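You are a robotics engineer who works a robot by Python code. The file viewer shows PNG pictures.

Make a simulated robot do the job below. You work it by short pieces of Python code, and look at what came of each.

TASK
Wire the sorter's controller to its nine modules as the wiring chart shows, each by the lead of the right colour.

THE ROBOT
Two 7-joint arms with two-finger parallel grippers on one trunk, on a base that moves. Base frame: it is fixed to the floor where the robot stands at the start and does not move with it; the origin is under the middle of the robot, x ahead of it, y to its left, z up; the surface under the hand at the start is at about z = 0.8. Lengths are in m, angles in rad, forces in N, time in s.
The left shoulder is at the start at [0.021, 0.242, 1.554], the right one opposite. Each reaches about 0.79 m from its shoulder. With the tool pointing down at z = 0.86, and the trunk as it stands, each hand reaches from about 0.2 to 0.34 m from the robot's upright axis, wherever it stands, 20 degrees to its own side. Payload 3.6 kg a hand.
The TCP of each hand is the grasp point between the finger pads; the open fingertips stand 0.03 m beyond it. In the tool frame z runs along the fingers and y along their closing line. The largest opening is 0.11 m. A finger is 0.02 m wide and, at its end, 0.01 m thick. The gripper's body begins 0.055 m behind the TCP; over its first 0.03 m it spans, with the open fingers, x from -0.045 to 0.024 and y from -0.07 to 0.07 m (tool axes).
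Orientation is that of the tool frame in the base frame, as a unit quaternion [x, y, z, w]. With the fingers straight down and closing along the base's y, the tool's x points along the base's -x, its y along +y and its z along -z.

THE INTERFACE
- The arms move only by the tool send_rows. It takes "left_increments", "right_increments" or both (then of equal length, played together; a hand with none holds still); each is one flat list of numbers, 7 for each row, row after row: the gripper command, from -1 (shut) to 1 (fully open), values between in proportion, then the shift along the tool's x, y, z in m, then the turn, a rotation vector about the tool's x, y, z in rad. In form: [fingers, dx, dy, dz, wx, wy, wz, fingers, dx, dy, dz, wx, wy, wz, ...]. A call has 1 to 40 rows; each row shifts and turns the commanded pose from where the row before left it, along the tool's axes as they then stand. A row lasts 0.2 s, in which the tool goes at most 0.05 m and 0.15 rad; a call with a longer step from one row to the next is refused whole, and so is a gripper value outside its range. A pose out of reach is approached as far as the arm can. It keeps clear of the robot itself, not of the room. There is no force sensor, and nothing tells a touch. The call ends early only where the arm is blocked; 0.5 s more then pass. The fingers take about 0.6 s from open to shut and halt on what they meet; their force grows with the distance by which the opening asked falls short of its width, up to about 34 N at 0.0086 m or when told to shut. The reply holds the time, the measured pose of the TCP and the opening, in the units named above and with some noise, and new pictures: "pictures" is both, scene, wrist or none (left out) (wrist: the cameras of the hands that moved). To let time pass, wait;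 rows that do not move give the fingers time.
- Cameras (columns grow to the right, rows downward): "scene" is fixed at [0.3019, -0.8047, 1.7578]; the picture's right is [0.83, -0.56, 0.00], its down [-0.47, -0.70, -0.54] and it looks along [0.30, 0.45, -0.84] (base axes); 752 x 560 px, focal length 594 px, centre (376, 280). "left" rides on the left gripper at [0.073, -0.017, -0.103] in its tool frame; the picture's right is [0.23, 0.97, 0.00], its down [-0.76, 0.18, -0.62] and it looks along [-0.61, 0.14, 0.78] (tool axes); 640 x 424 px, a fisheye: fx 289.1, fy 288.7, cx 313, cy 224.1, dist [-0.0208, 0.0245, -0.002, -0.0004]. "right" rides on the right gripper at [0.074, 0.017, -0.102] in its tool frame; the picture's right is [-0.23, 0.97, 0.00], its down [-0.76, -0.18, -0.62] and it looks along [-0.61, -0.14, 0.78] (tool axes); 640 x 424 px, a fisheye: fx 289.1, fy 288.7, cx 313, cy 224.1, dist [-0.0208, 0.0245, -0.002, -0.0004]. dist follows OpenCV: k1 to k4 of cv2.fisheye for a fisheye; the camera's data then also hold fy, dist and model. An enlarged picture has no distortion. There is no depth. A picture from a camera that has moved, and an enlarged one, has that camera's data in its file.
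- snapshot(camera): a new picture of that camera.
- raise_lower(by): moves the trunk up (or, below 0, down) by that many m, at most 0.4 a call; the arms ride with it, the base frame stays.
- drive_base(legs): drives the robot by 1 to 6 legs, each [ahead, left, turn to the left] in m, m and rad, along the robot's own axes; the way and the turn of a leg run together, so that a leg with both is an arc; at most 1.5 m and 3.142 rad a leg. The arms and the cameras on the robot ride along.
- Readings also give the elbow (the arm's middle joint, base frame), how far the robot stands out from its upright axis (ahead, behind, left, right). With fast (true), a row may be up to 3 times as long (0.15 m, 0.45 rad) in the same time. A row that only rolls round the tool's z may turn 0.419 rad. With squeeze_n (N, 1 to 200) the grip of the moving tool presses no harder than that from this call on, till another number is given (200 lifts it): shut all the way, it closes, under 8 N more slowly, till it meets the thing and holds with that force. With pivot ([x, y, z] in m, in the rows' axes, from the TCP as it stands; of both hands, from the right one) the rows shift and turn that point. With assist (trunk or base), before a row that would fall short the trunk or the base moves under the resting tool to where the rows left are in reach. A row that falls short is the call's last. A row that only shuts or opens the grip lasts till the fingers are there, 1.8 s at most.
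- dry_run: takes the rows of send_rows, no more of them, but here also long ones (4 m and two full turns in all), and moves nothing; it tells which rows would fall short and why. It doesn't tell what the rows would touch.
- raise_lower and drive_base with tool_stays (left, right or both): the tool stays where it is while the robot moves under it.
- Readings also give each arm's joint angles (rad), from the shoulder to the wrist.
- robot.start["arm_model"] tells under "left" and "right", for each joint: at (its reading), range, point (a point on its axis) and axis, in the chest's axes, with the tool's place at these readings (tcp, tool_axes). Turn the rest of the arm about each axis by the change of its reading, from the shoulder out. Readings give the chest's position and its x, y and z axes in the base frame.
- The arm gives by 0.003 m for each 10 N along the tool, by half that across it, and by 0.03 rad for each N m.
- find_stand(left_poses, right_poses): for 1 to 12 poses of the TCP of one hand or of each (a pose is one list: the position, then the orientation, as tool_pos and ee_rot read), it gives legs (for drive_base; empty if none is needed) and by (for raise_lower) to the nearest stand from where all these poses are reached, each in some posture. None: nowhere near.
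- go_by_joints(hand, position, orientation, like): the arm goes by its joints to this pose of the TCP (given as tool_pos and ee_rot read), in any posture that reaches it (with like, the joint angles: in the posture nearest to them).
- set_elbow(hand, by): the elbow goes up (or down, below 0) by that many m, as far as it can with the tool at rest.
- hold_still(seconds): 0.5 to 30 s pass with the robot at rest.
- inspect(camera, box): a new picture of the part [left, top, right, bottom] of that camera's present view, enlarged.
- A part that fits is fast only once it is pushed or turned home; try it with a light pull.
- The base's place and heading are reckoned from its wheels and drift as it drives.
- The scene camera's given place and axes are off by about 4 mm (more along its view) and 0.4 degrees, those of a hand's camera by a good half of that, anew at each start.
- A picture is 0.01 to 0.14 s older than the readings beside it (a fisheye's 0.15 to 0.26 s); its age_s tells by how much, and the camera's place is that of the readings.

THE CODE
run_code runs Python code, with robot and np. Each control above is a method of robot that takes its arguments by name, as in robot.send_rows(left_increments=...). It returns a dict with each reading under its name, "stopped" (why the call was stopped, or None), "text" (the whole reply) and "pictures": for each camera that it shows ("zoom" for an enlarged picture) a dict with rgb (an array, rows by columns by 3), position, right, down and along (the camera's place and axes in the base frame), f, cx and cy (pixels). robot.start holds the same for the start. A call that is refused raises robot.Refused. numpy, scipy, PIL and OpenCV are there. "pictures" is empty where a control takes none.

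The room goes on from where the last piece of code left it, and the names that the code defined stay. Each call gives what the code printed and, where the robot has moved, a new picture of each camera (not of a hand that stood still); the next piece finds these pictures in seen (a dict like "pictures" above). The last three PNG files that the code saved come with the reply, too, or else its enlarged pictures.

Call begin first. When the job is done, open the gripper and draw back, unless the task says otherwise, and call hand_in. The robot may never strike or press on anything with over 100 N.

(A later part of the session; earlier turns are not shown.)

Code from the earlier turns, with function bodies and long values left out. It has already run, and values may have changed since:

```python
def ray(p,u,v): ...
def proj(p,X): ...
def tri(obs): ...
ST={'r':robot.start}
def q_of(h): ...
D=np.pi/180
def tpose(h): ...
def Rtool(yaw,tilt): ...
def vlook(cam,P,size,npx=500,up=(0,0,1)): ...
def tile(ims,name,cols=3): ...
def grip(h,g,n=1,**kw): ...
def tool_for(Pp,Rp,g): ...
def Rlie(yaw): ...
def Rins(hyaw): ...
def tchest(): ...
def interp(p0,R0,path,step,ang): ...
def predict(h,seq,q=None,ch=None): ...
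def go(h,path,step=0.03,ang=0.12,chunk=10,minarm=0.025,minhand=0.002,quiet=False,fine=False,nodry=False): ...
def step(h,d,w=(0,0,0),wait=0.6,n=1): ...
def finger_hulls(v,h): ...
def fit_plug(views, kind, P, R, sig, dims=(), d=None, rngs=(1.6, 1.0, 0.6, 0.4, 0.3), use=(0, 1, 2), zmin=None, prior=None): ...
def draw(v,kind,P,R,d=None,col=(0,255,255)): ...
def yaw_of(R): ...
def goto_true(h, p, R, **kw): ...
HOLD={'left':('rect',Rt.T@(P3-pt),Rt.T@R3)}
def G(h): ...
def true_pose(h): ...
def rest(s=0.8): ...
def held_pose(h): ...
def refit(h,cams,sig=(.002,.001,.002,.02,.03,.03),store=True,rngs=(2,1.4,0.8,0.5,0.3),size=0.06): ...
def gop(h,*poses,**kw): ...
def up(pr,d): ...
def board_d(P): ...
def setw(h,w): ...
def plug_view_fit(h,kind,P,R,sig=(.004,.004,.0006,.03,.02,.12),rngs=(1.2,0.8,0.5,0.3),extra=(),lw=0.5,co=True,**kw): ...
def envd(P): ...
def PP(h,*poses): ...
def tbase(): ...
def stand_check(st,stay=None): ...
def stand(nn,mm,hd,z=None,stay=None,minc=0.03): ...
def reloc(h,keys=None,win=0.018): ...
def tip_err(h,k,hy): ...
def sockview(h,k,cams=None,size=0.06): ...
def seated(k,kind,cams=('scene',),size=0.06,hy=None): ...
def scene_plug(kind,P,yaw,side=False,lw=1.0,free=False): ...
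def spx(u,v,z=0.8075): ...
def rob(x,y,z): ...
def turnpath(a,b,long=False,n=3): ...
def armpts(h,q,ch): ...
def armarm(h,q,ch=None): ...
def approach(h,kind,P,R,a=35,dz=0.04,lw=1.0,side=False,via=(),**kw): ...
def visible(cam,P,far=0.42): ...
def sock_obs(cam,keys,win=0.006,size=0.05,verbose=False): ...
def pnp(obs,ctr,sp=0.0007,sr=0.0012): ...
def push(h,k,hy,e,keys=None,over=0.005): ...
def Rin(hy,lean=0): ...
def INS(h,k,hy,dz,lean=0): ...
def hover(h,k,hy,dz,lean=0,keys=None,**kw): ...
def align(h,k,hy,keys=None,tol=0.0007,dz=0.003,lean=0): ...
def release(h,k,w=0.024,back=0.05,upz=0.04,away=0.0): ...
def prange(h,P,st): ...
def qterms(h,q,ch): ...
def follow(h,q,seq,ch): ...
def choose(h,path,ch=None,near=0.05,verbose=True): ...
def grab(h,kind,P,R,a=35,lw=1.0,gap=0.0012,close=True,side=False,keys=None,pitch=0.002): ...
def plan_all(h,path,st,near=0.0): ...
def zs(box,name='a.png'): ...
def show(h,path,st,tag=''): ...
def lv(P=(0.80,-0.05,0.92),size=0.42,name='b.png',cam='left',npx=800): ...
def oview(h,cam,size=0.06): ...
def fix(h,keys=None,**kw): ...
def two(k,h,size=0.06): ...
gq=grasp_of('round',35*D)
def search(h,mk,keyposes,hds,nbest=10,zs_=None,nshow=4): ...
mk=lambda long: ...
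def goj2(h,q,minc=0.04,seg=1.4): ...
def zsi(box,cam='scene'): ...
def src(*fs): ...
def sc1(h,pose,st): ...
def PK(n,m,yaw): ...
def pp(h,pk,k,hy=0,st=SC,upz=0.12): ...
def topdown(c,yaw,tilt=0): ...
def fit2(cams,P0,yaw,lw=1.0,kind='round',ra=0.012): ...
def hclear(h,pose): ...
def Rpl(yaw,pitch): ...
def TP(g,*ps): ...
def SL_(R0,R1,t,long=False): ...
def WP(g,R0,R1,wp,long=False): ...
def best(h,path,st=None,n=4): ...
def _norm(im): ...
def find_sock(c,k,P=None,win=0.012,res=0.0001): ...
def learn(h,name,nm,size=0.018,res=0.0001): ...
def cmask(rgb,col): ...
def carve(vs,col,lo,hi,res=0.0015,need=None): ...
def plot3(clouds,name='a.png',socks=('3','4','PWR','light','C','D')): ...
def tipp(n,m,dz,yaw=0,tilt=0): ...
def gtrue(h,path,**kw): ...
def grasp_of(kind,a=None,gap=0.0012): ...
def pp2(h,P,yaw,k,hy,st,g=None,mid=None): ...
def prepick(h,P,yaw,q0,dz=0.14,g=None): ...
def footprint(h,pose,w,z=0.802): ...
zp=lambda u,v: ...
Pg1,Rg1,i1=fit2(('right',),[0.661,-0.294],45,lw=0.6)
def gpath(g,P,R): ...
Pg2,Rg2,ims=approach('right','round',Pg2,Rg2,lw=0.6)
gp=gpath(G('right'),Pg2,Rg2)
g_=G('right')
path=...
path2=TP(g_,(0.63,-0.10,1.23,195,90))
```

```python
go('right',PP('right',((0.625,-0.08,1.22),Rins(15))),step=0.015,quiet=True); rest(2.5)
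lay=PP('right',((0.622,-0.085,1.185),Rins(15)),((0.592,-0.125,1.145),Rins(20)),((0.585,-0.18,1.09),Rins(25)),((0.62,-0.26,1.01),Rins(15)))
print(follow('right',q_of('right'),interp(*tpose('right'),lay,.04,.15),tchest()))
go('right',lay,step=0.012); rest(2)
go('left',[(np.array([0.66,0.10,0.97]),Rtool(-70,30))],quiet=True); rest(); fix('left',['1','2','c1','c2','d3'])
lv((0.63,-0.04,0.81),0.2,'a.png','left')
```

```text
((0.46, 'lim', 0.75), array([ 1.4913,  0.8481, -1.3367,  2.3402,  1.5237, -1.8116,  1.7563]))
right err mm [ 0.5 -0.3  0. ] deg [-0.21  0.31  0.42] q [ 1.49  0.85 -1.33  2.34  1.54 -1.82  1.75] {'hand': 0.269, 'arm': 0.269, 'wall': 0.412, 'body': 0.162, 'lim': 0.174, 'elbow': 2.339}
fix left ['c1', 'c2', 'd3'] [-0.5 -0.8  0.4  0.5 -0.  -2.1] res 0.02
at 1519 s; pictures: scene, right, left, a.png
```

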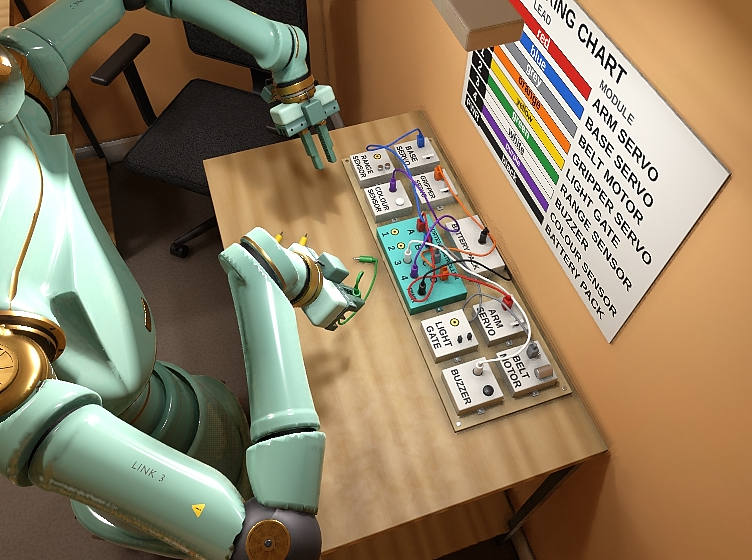

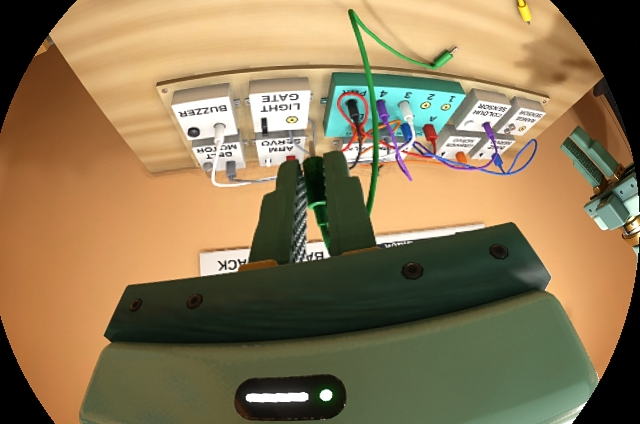

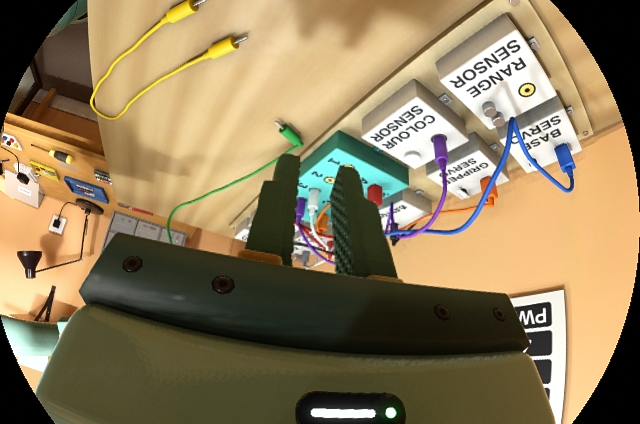

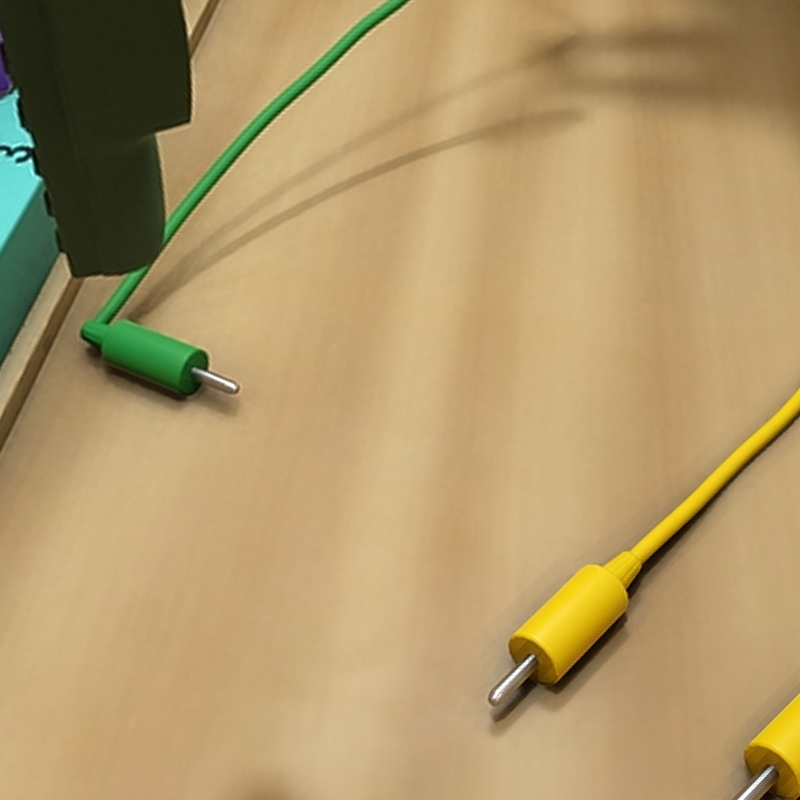

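```python
Pg,Rg,ims=fit2(('left','scene'),[0.682,-0.045],155,lw=0.6,ra=0.016); tile(ims,'a.png')
yg=yaw_of(Rg); cw=Pg-0.011*Rg[:,0]
a=topdown(cw,yg-180); b=topdown([0.655,-0.035],yg-180-(yg-25))
path=[up(a,0.10),a,up(a,0.012)]+turnpath(up(a,0.012),up(b,0.012))+[b]
print(follow('left',q_of('left'),interp(*tpose('left'),path,.04,.15),tchest()),hclear('left',a))
for i in (1,2,4,6):
    ok,q,m=predict('left',interp(*tpose('left'),path[:i],.04,.15)); print(round(armarm('left',q),3),end=' ')
```

```text
plug [ 0.6861 -0.0458  0.8062] yaw 155.9 pitch -0.3 res 0.010
((1.32, 'lim', 0.3), array([ 1.5157,  0.3037, -1.8657,  1.3767,  1.8526, -1.4127, -1.1824])) (0.032, 1, array([ 0.729, -0.087,  0.89 ]), array([-0.045, -0.02 , -0.058,  0.   ]))
0.108 0.115 0.116 0.12
at 1523 s; pictures: a.png
```

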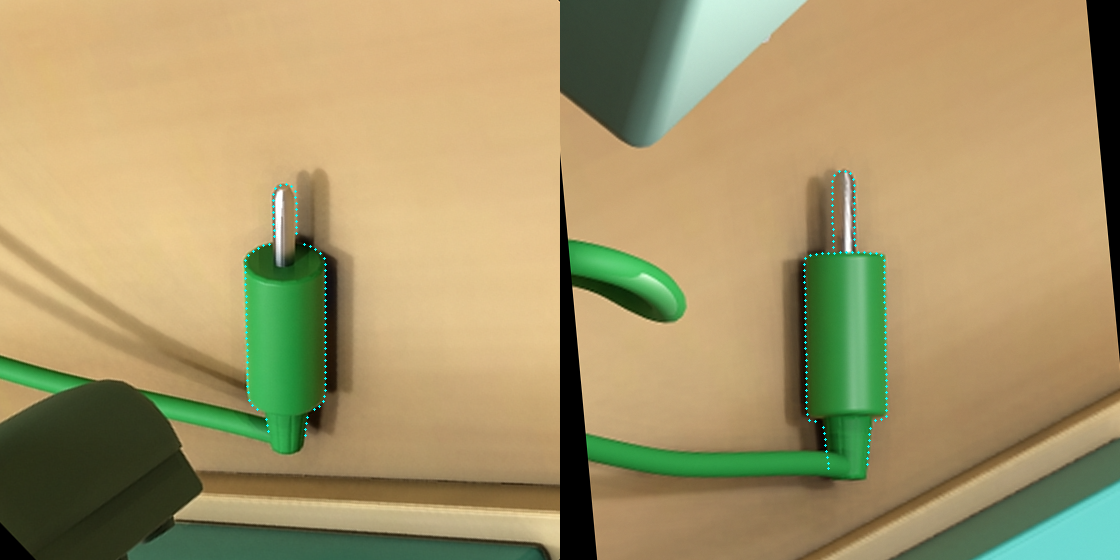

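```python
setw('left',0.024)
gtrue('left',[up(a,0.10),up(a,0.02)],quiet=True); rest(); fix('left',['c1','c2','c3','c4','r2'])
Pg,Rg,ims=plug_view_fit('left','round',Pg,Rg,lw=0.6); yg=yaw_of(Rg); cw=Pg-0.011*Rg[:,0]
a=up(topdown(cw,yg-180),0.0007); b=up(topdown([0.655,-0.035],-155),0.001)
gtrue('left',[a],step=0.008,quiet=True); rest(); grip('left',-1,2); print(ST['r']['left_width'])
assert ST['r']['left_width']>0.009
gtrue('left',[up(a,0.012),(a[0]+[-0.02,0,0.012],a[1])]+turnpath((a[0]+[-0.02,0,0.012],a[1]),up(b,0.012))+[b],step=0.01,quiet=True); rest()
setw('left',0.026); rest(); step('left',[0,0,0.09],n=4,wait=2)
fix('left',['1','2','d3','d4','c2']); lv((0.655,-0.04,0.806),0.16,'a.png','left')
```

```text
fix left ['c1', 'c2', 'c3', 'c4', 'r2'] [ 0.8 -0.8 -0.2  0.7  0.  -1.1] res 0.02
plug [ 0.6867 -0.0443  0.8066] yaw 156.0 pitch -0.1 roll -1.8 res 0.050
0.0113
fix left ['1', '2', 'd3', 'd4'] [ 1.6 -0.9  1.1 -0.2 -0.5 -1. ] res 0.07
at 1543 s; pictures: scene, left, a.png
```

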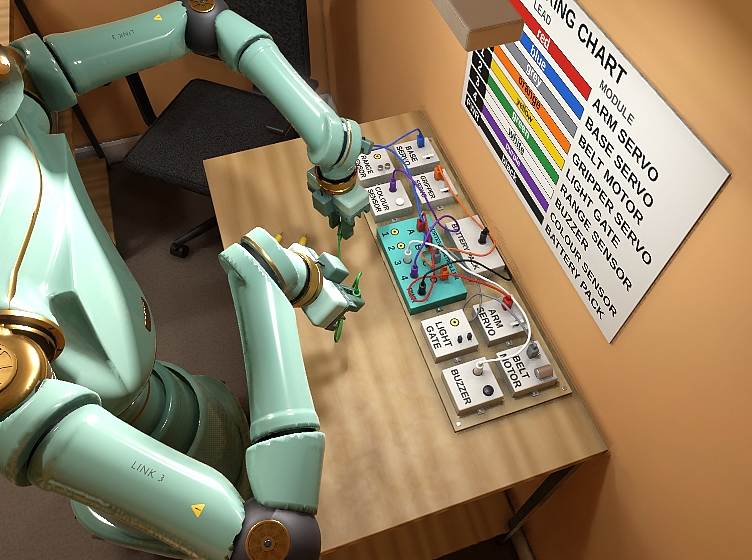

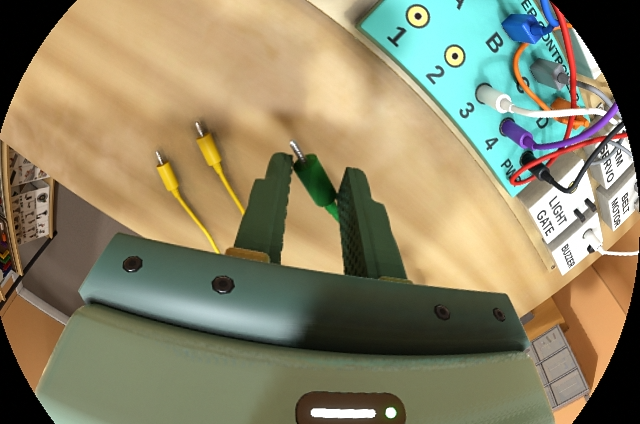

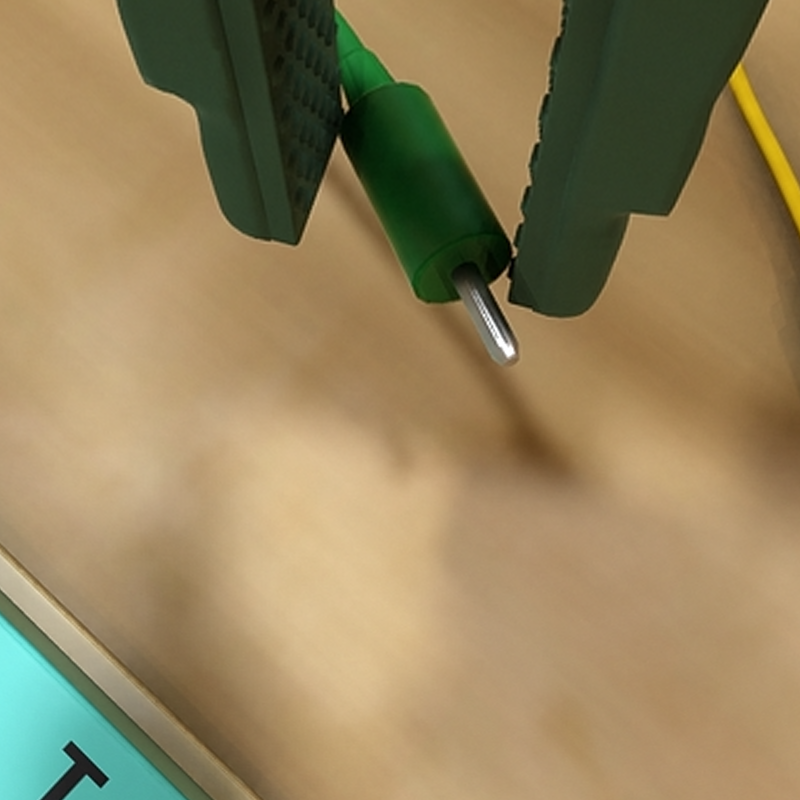

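```python
grip('left',-1,2); print(ST['r']['left_width']); rest()
lv(true_pose('left')[0]+[0,0,-0.025],0.08,'b.png','left')
b=up(topdown([0.665,-0.015],-145),0.002)
gtrue('left',[up(b,0.02),b],step=0.01,quiet=True); rest()
setw('left',0.05); rest(1); step('left',[0,0,0.09],n=4,wait=2)
fix('left',['1','2','d3','d4','c2']); lv((0.66,-0.02,0.806),0.16,'a.png','left')
```

```text
0.0
fix left ['1', '2', 'd3', 'd4'] [ 0.1 -0.5  0.5  0.4 -0.2 -2.3] res 0.06
at 1554 s; pictures: scene, left, b.png, a.png
```

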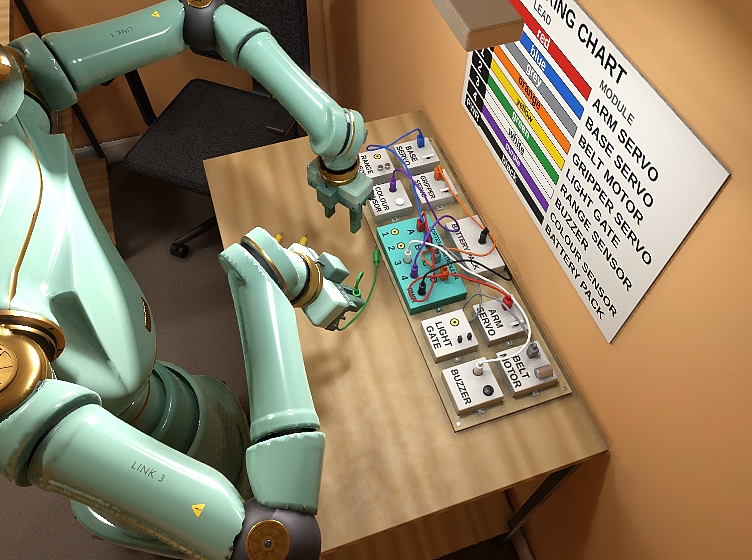

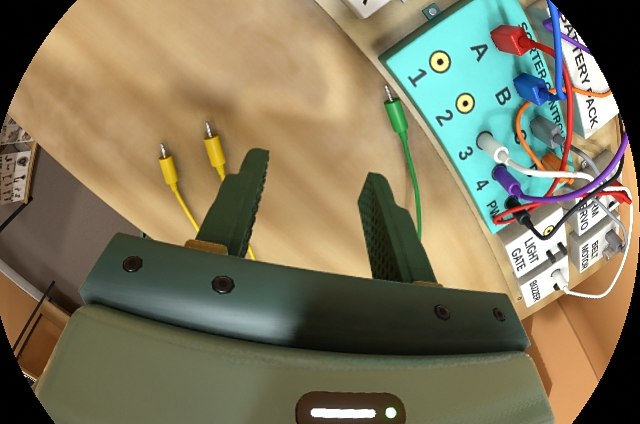

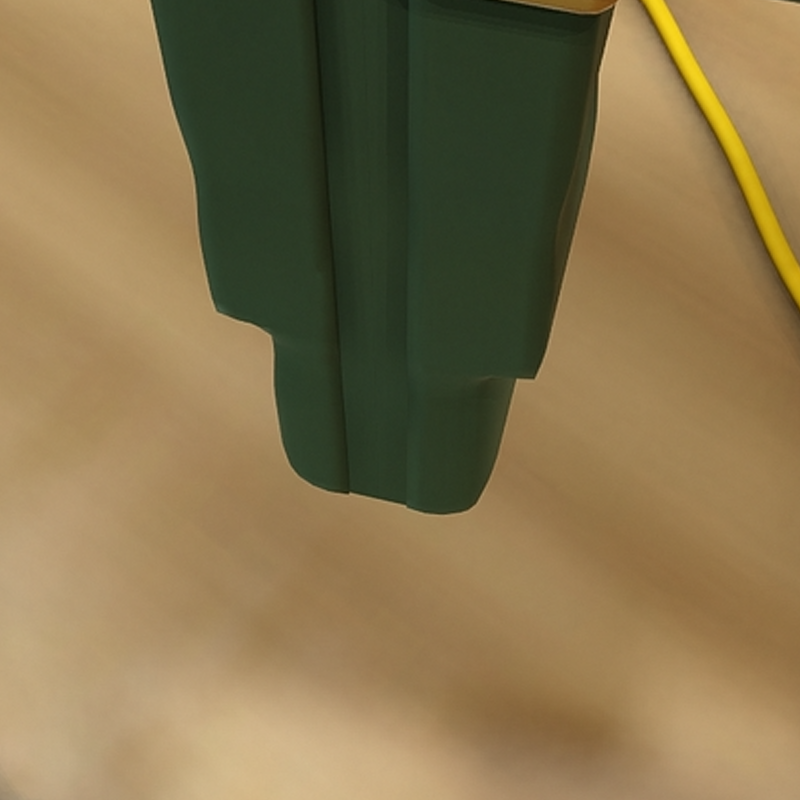

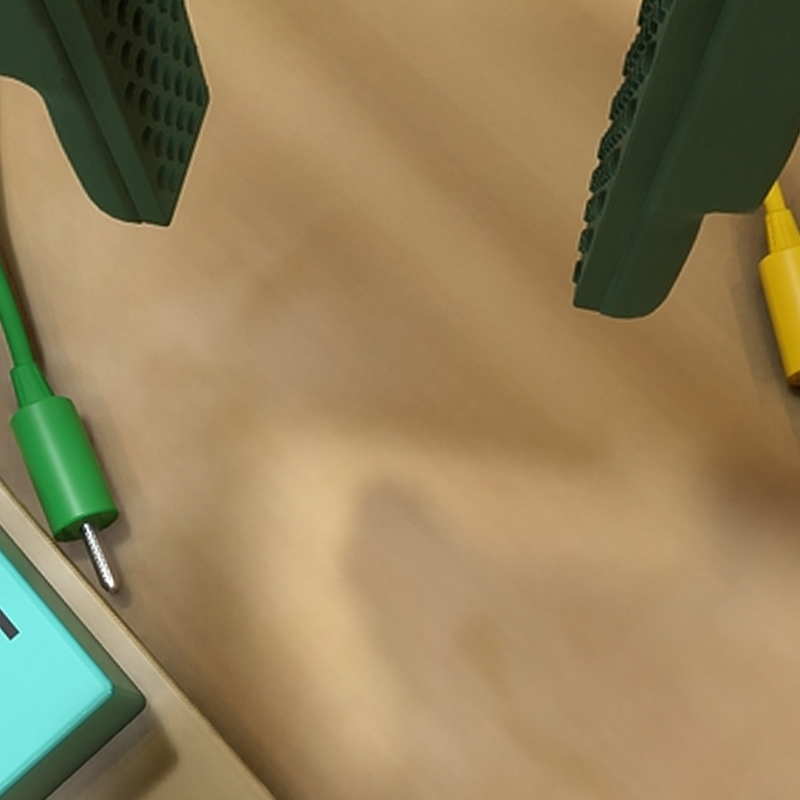

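```python
go('left',[(np.array([0.66,0.12,0.98]),Rtool(-70,30))],quiet=True)
path=PP('right',((0.62,-0.20,1.12),Rins(15)),((0.63,-0.14,1.20),Rins(15)),((0.63,-0.13,1.265),Rins(15)))
print(follow('right',q_of('right'),interp(*tpose('right'),path,.04,.15),tchest()),predict('right',interp(*tpose('right'),path,.04,.15)))
go('right',path,step=0.012); rest(4)
go('left',[(np.array([0.63,-0.01,0.93]),Rtool(-40,35))]); rest(1); fix('left',['1','2','d3','d4','d2'])
print(armarm('left',q_of('left')))
lv((0.675,-0.10,0.90),0.14,'a.png','left'); lv((0.675,-0.10,0.90),0.14,'b.png','scene')
```

```text
((0.55, 'lim', 0.0), array([ 2.1695,  0.3183, -1.2604,  1.7298,  2.2518, -2.1245,  1.9019])) (True, array([ 2.1695,  0.3183, -1.2604,  1.7298,  2.2518, -2.1245,  1.9019]), {'hand': 0.079, 'arm': 0.079, 'wall': 0.399, 'body': 0.134, 'lim': 0.193, 'elbow': 1.73})
right err mm [ 0.8 -0.3 -0.1] deg [ 0.04 -0.11 -0.01] q [ 2.18  0.32 -1.26  1.72  2.26 -2.12  1.9 ] {'hand': 0.078, 'arm': 0.078, 'wall': 0.401, 'body': 0.171, 'lim': 0.605, 'elbow': 1.724}
left err mm [-0.   2.1  0.8] deg [ 0.22  0.19 -0.08] q [ 1.66  0.77 -1.89  2.08  1.14 -0.98  1.15] {'hand': 0.157, 'arm': 0.237, 'wall': 0.362, 'body': 0.214, 'lim': 0.433, 'elbow': 2.08}
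fix left ['2', 'd3', 'd4', 'd2'] [-0.  -0.8 -0.9  0.7  0.3 -0.1] res 0.05
0.16980981332902867
at 1571 s; pictures: scene, right, left, a.png, b.png
```

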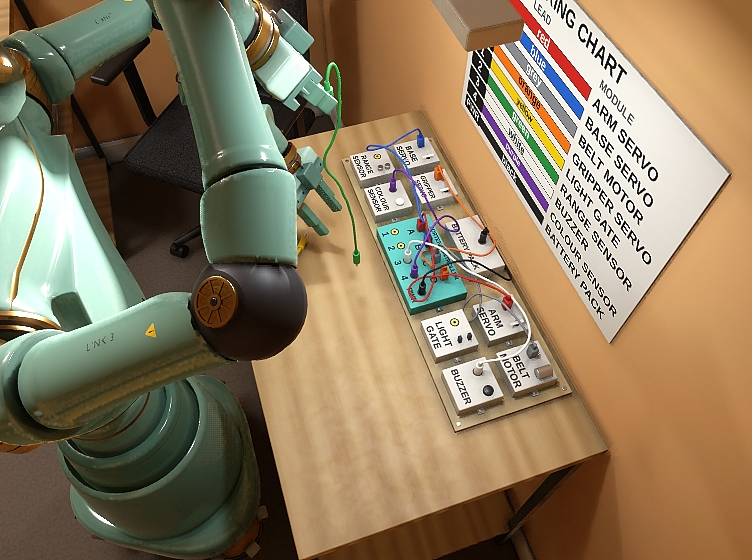

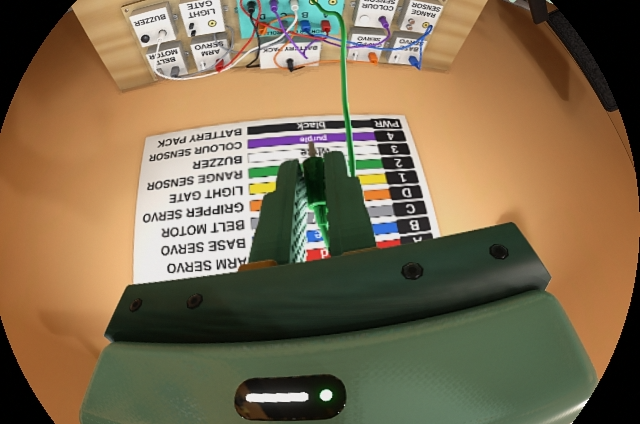

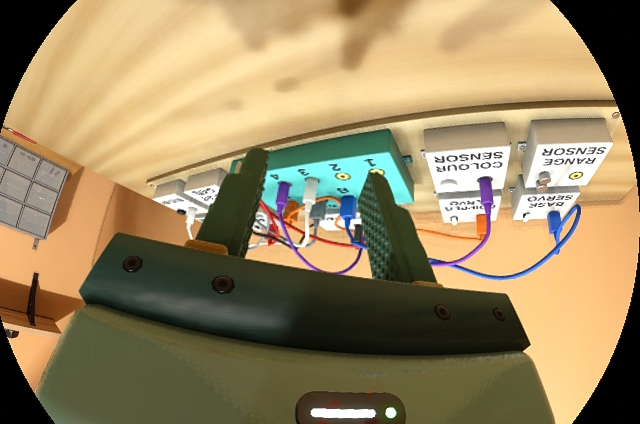

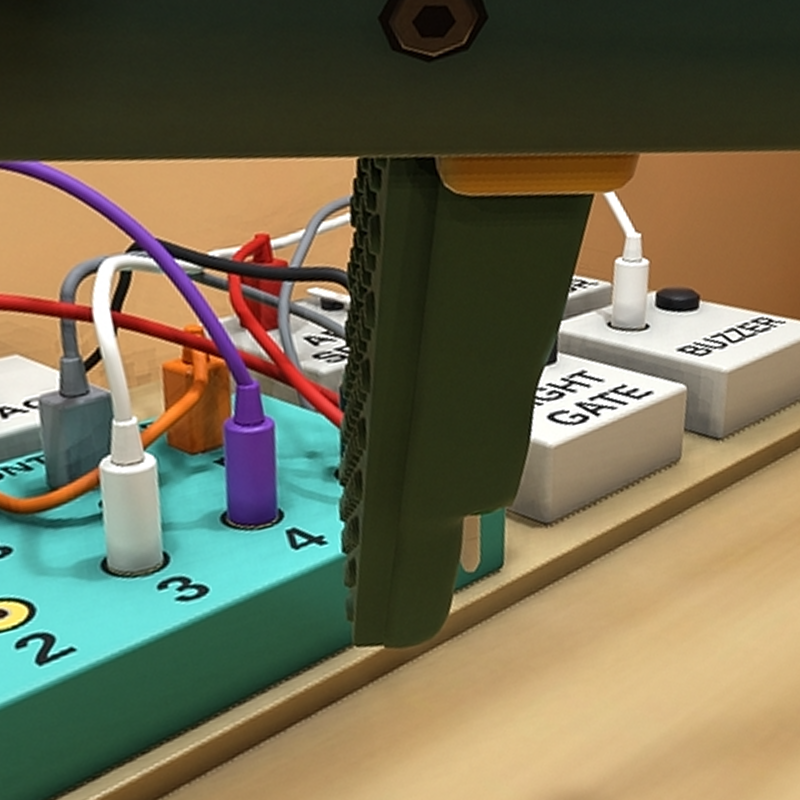

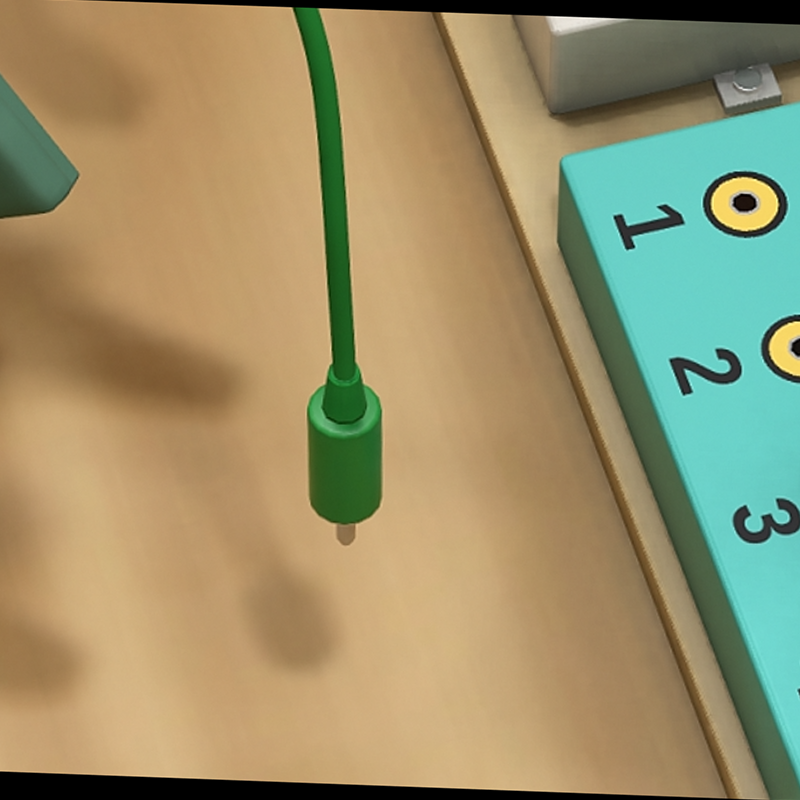

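```python
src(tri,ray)
vL=vlook('left',np.array((0.675,-0.10,0.90)),0.14,800); vS=vlook('scene',np.array((0.675,-0.10,0.90)),0.14,800)
def tri2(a,ua,b,ub):
    A=np.zeros((3,3)); y=np.zeros(3)
    for v,u in((a,ua),(b,ub)):
        d=ray(v,*u); d/=np.linalg.norm(d); M=np.eye(3)-np.outer(d,d); A+=M; y+=M@v['position']
    return np.linalg.solve(A,y)
tip=tri2(vL,(470,570),vS,(346,545)); print(tip,proj(vL,tip),proj(vS,tip))
HH=-20; Ph=tip+[0,0,0.0137]; gh=grasp_of('round',35*D); back=-np.array([np.cos(HH*D),np.sin(HH*D),0])
setw('left',0.04)
gtrue('left',[tool_for(Ph+0.06*back,Rins(HH),gh),tool_for(Ph+0.03*back,Rins(HH),gh)],step=0.015); rest(1.5); fix('left',['1','2','d3','d4','d2','d1'])
def hang_fit(h,P,R):
    vs=[]
    for cam in (h,'scene'):
        v=vlook(cam,P+[0,0,0.006],0.07,560); v['lw']=0.6
        if cam!='scene': v['width']=ST['r'][cam+'_width']
        else: v['occ']=[proj(v,f) for f in finger_hulls(dict(tool=true_pose(h),width=ST['r'][h+'_width']+0.001),h)]
        vs.append(v)
    P,R,_,e=fit_plug(vs,'round',P,R,(.004,.004,.004,.001,.08,.08),rngs=(4,3,2,1.2,0.8,0.5,0.3)); print('hang',P,'axis',R[:,0],'res %.3f'%e)
    return P,R,[draw(v,'round',P,R) for v in vs]
Ph,Rh,ims=hang_fit('left',Ph,Rins(HH)); tile(ims,'a.png')
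```

```text
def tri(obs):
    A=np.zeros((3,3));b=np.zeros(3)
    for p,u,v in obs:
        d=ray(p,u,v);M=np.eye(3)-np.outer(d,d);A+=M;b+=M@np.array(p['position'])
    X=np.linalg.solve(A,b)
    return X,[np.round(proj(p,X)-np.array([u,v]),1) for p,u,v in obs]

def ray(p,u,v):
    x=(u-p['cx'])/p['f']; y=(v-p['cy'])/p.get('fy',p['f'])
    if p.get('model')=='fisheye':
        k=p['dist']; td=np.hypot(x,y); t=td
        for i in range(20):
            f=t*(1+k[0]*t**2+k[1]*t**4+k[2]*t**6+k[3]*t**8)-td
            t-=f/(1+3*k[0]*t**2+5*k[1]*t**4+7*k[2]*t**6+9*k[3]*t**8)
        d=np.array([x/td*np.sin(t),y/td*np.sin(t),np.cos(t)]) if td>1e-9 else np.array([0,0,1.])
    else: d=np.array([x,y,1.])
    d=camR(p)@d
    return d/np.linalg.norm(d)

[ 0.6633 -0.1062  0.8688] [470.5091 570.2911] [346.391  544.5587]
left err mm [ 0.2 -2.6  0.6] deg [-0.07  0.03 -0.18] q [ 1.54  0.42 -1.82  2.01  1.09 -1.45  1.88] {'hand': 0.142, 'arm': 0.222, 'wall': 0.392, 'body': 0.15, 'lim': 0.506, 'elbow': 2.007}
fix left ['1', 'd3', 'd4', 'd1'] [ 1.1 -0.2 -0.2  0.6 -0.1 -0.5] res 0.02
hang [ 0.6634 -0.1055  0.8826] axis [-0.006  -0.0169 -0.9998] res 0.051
at 1576 s; pictures: scene, left, a.png
```

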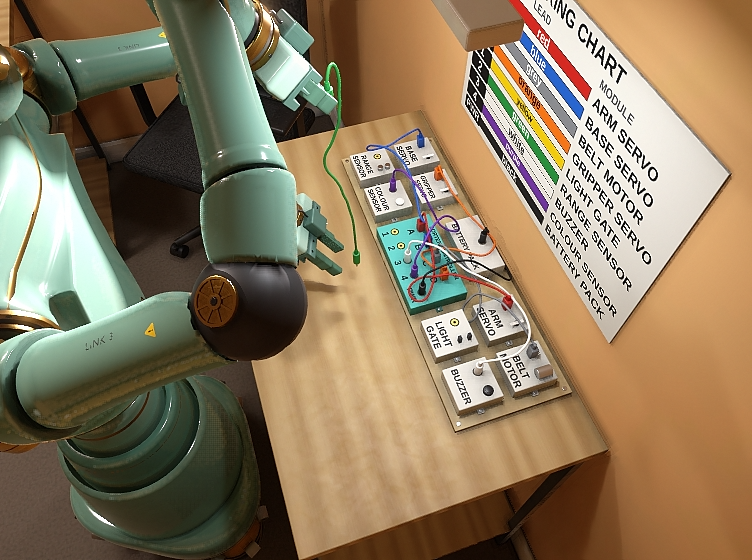

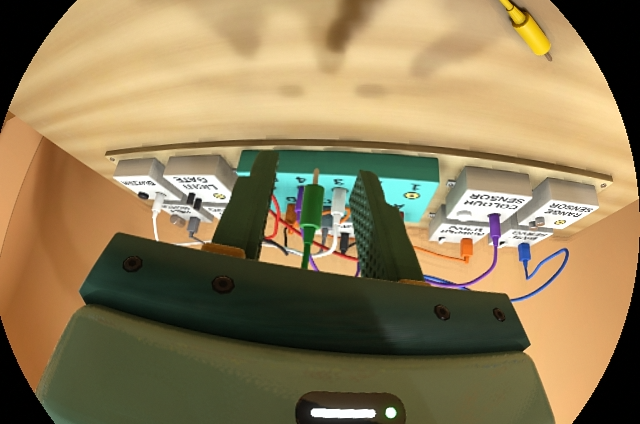

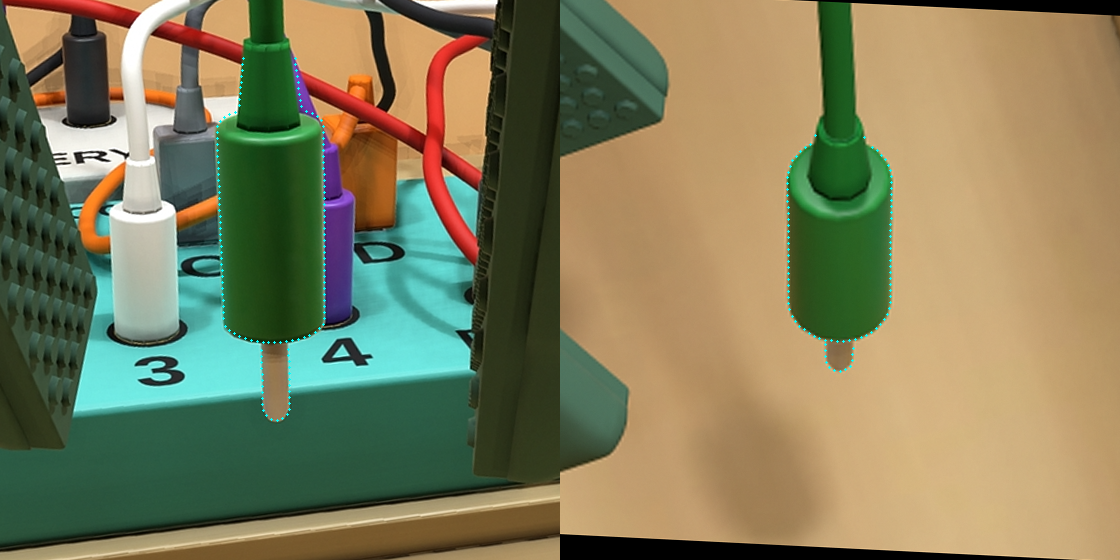

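```python
def air_grab(h,Ph,HH,keys):
    gh=grasp_of('round',35*D); back=-np.array([np.cos(HH*D),np.sin(HH*D),0])
    for it in range(3):
        tg=tool_for(Ph-0.0005*back+[0,0,0.001],Rins(HH),gh)
        if it and np.linalg.norm(true_pose(h)[0]-tg[0])<0.0012: break
        gtrue(h,[tg],step=0.008,quiet=True); rest(0.8); fix(h,keys); Ph,Rh,ims=hang_fit(h,Ph,Rins(HH))
    setw(h,0.02); rest(0.5); grip(h,-1,2); rest(); fix(h,keys); print('width',ST['r'][h+'_width'])
    P,R=true_pose(h); gp=R.T@(Ph-P); gp[1]=0; HOLD[h]=('round',gp,gh[1])
    return refit(h,[h,'scene'],sig=(0.002,0.001,0.002,0.001,0.05,0.03),store=True)
ims=air_grab('left',Ph,HH,['1','2','d3','d4','d2','d1','c2']); tile(ims,'a.png')
```

```text
fix left ['1', 'd3', 'd2', 'd1', 'c2'] [ 0.2 -1.5 -0.4  1.2 -0.1 -0.7] res 0.04
hang [ 0.6633 -0.1055  0.8824] axis [-0.0105 -0.015  -0.9998] res 0.049
fix left ['1', 'd3', 'd4', 'd2', 'd1', 'c2'] [ 0.4 -2.4  0.8  0.9 -0.5  0.6] res 0.05
hang [ 0.6633 -0.1055  0.8825] axis [-0.0082 -0.0142 -0.9999] res 0.051
fix left ['1', '2', 'd2', 'd1', 'c2'] [ 0.2 -2.3  0.8  0.2 -0.4  0.2] res 0.05
width 0.0114
refit: shift mm [ 0.59  0.25 -0.29] turn deg [-0.  -0.1 -0.2] res 0.027 in tool [ 0.0042 -0.0003  0.0406]
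at 1583 s; pictures: scene, left, a.png
```

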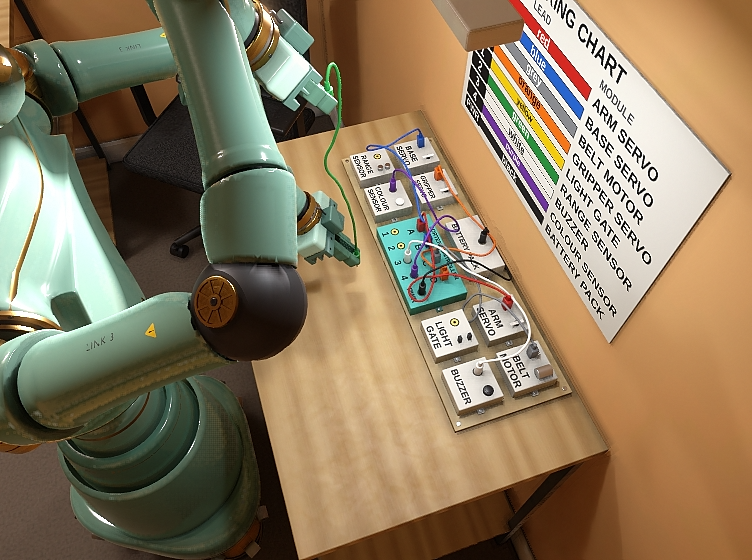

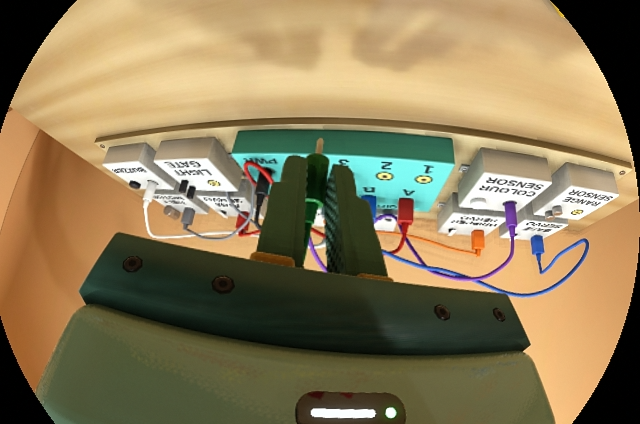

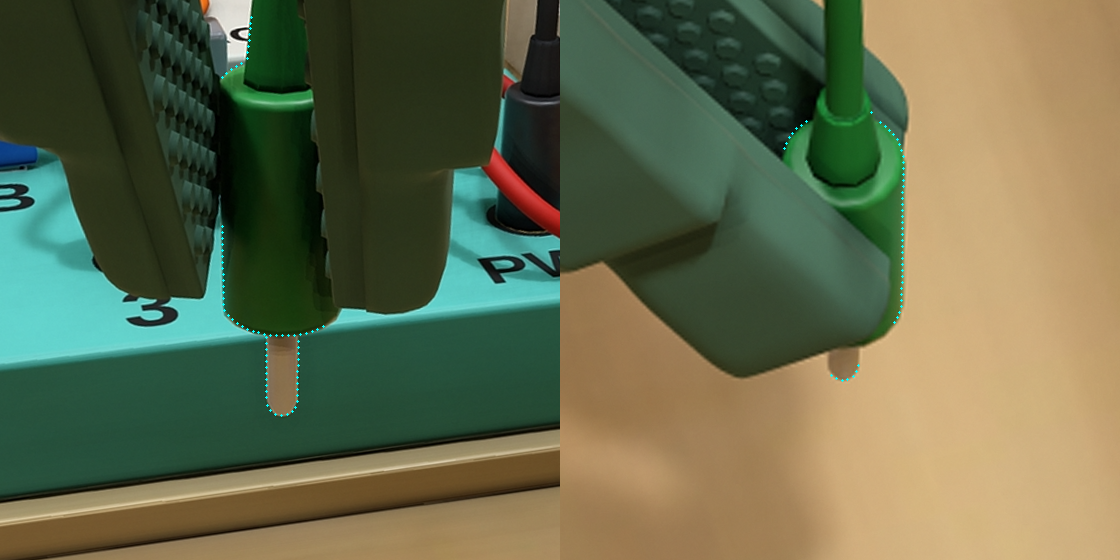

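```python
def dist2(): return round(float(np.linalg.norm(held_pose('left')[0]-held_pose('right')[0])),3)
gop('left',((0.68,-0.03,0.98),Rins(-10)),((0.72,0.08,1.02),Rins(0)),step=0.02); print(dist2(),armarm('left',q_of('left')))
gop('right',((0.66,-0.14,1.18),Rins(10)),((0.75,-0.14,1.08),Rins(5)),step=0.02); print(dist2(),armarm('left',q_of('left')))
gop('left',((0.82,0.18,1.04),Rins(0)),step=0.02); print(dist2(),armarm('left',q_of('left')))
gop('right',((0.78,-0.08,1.0),Rins(5)),((0.762,-0.0655,0.92),Rins(5)),step=0.02); print(dist2(),armarm('left',q_of('left')))
rest(); zs([320,60,560,330],'a.png')
```

```text
left err mm [-0.3 -0.3 -0.7] deg [-0.11  0.53  0.46] q [ 1.85  0.81 -1.7   1.97  1.52 -1.53  1.71] {'hand': 0.172, 'arm': 0.188, 'wall': 0.317, 'body': 0.244, 'lim': 0.539, 'elbow': 1.974}
0.335 0.11221675699833485
right err mm [ 1.  -1.3 -0.7] deg [-0.11  0.15 -0.14] q [ 1.72  0.28 -1.37  1.58  1.63 -1.89  1.78] {'hand': 0.171, 'arm': 0.171, 'wall': 0.285, 'body': 0.182, 'lim': 0.677, 'elbow': 1.581}
0.23 0.09269803993772333
left err mm [-0.4 -0.7 -1.4] deg [-0.02 -0.48 -0.17] q [ 1.78  0.83 -1.59  1.49  1.59 -1.33  1.12] {'hand': 0.084, 'arm': 0.084, 'wall': 0.219, 'body': 0.246, 'lim': 0.973, 'elbow': 1.492}
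0.331 0.19056852559595694
right err mm [-0.2  0.6  0.4] deg [ 0.13 -0.17 -0.33] q [ 1.45  0.04 -1.5   1.3   1.21 -1.6   1.72] {'hand': 0.127, 'arm': 0.217, 'wall': 0.274, 'body': 0.141, 'lim': 0.439, 'elbow': 1.299}
0.278 0.13729603180299643
at 1597 s; pictures: scene, right, left, a.png
```

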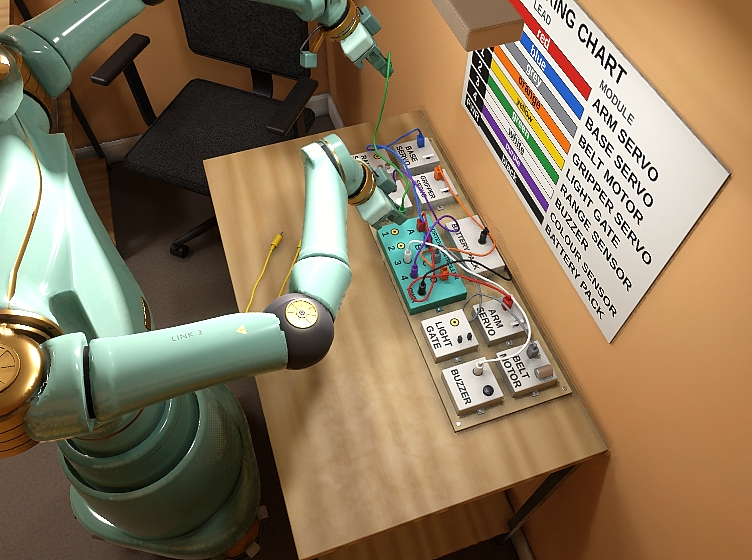

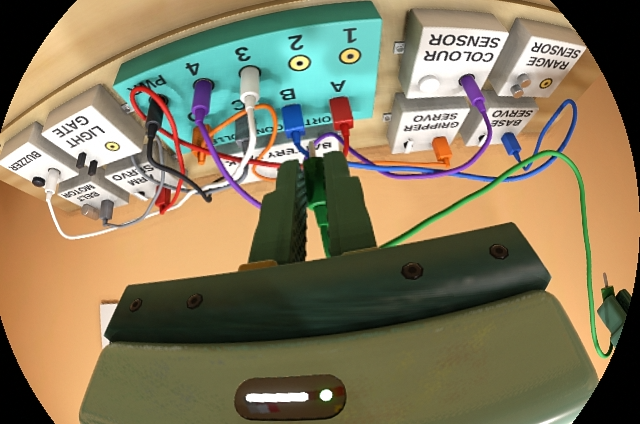

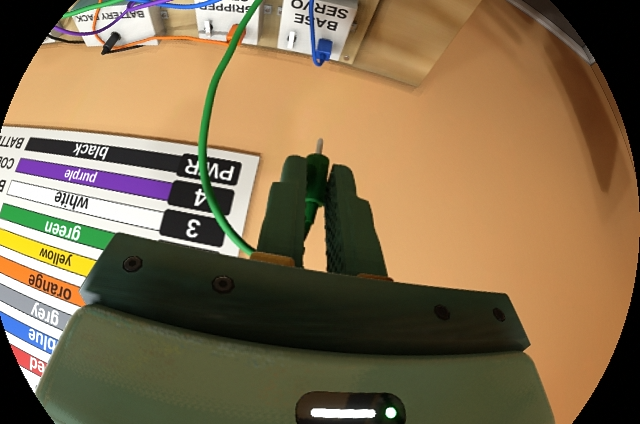

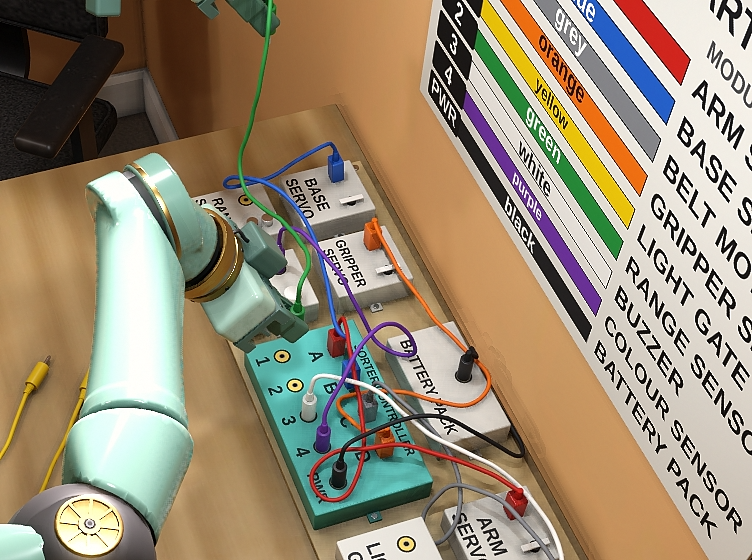

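```python
K2=['1','d1','d2','d3','d4','c2']
gop('right',((0.762,-0.0655,0.875),Rins(3)),step=0.012,quiet=True); rest(); fix('right',K2+['2'])
ims=refit('right',['right'],sig=(0.0007,0.001,0.0007,0.001,0.01,0.03),store=False)
ims=refit('right',['right','scene'],sig=(0.0007,0.001,0.0007,0.001,0.01,0.03),store=True)
goto_true('right',*INS('right','2',3,0.008),step=0.008,quiet=True); rest(); fix('right',K2); tip_err('right','2',3)
e=align('right','2',3,K2,tol=0.0006)
tile(ims+sockview('right','2',['right','scene'],size=0.05),'a.png')
```

```text
fix right ['1', 'd1', 'd2', 'd3', 'd4', 'c2', '2'] [ 0.  -0.9 -0.4 -0.3 -0.1 -0.3] res 0.04
refit: shift mm [-0.16  0.19 -0.24] turn deg [ 0.  -0.   0.2] res 0.019 in tool [ 0.0019 -0.0007  0.0382]
refit: shift mm [-0.37  0.15  0.09] turn deg [0.  0.1 0.3] res 0.017 in tool [ 0.0021 -0.0007  0.0378]
fix right ['1', 'd1', 'd2', 'd3', 'd4', 'c2'] [ 0.1 -1.2 -1.2  2.  -0.2 -1.8] res 0.02
tip off socket mm [0.55 0.06 6.62] tilt/turn deg [-0.3 -0.1  0. ]
fix right ['1', 'd1', 'd2', 'd3', 'd4', 'c2'] [ 0.3 -0.9  0.6  1.9 -0.4 -1.4] res 0.03
tip off socket mm [ 0.51 -0.38  3.25] tilt/turn deg [0.4 0.3 0. ]
fix right ['1', 'd1', 'd2', 'd3', 'd4', 'c2'] [-1.3 -0.8 -0.1  0.6 -0.  -0.2] res 0.05
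tip off socket mm [-0.72 -0.26  2.94] tilt/turn deg [-0.3  0.1  0. ]
fix right ['1', 'd1', 'd2', 'd3', 'd4', 'c2'] [-0.7  0.8 -0.1  1.2 -0.1 -0.6] res 0.04
tip off socket mm [0.2  0.55 2.39] tilt/turn deg [ 0.2 -0.1  0. ]
at 1605 s; pictures: scene, right, a.png
```

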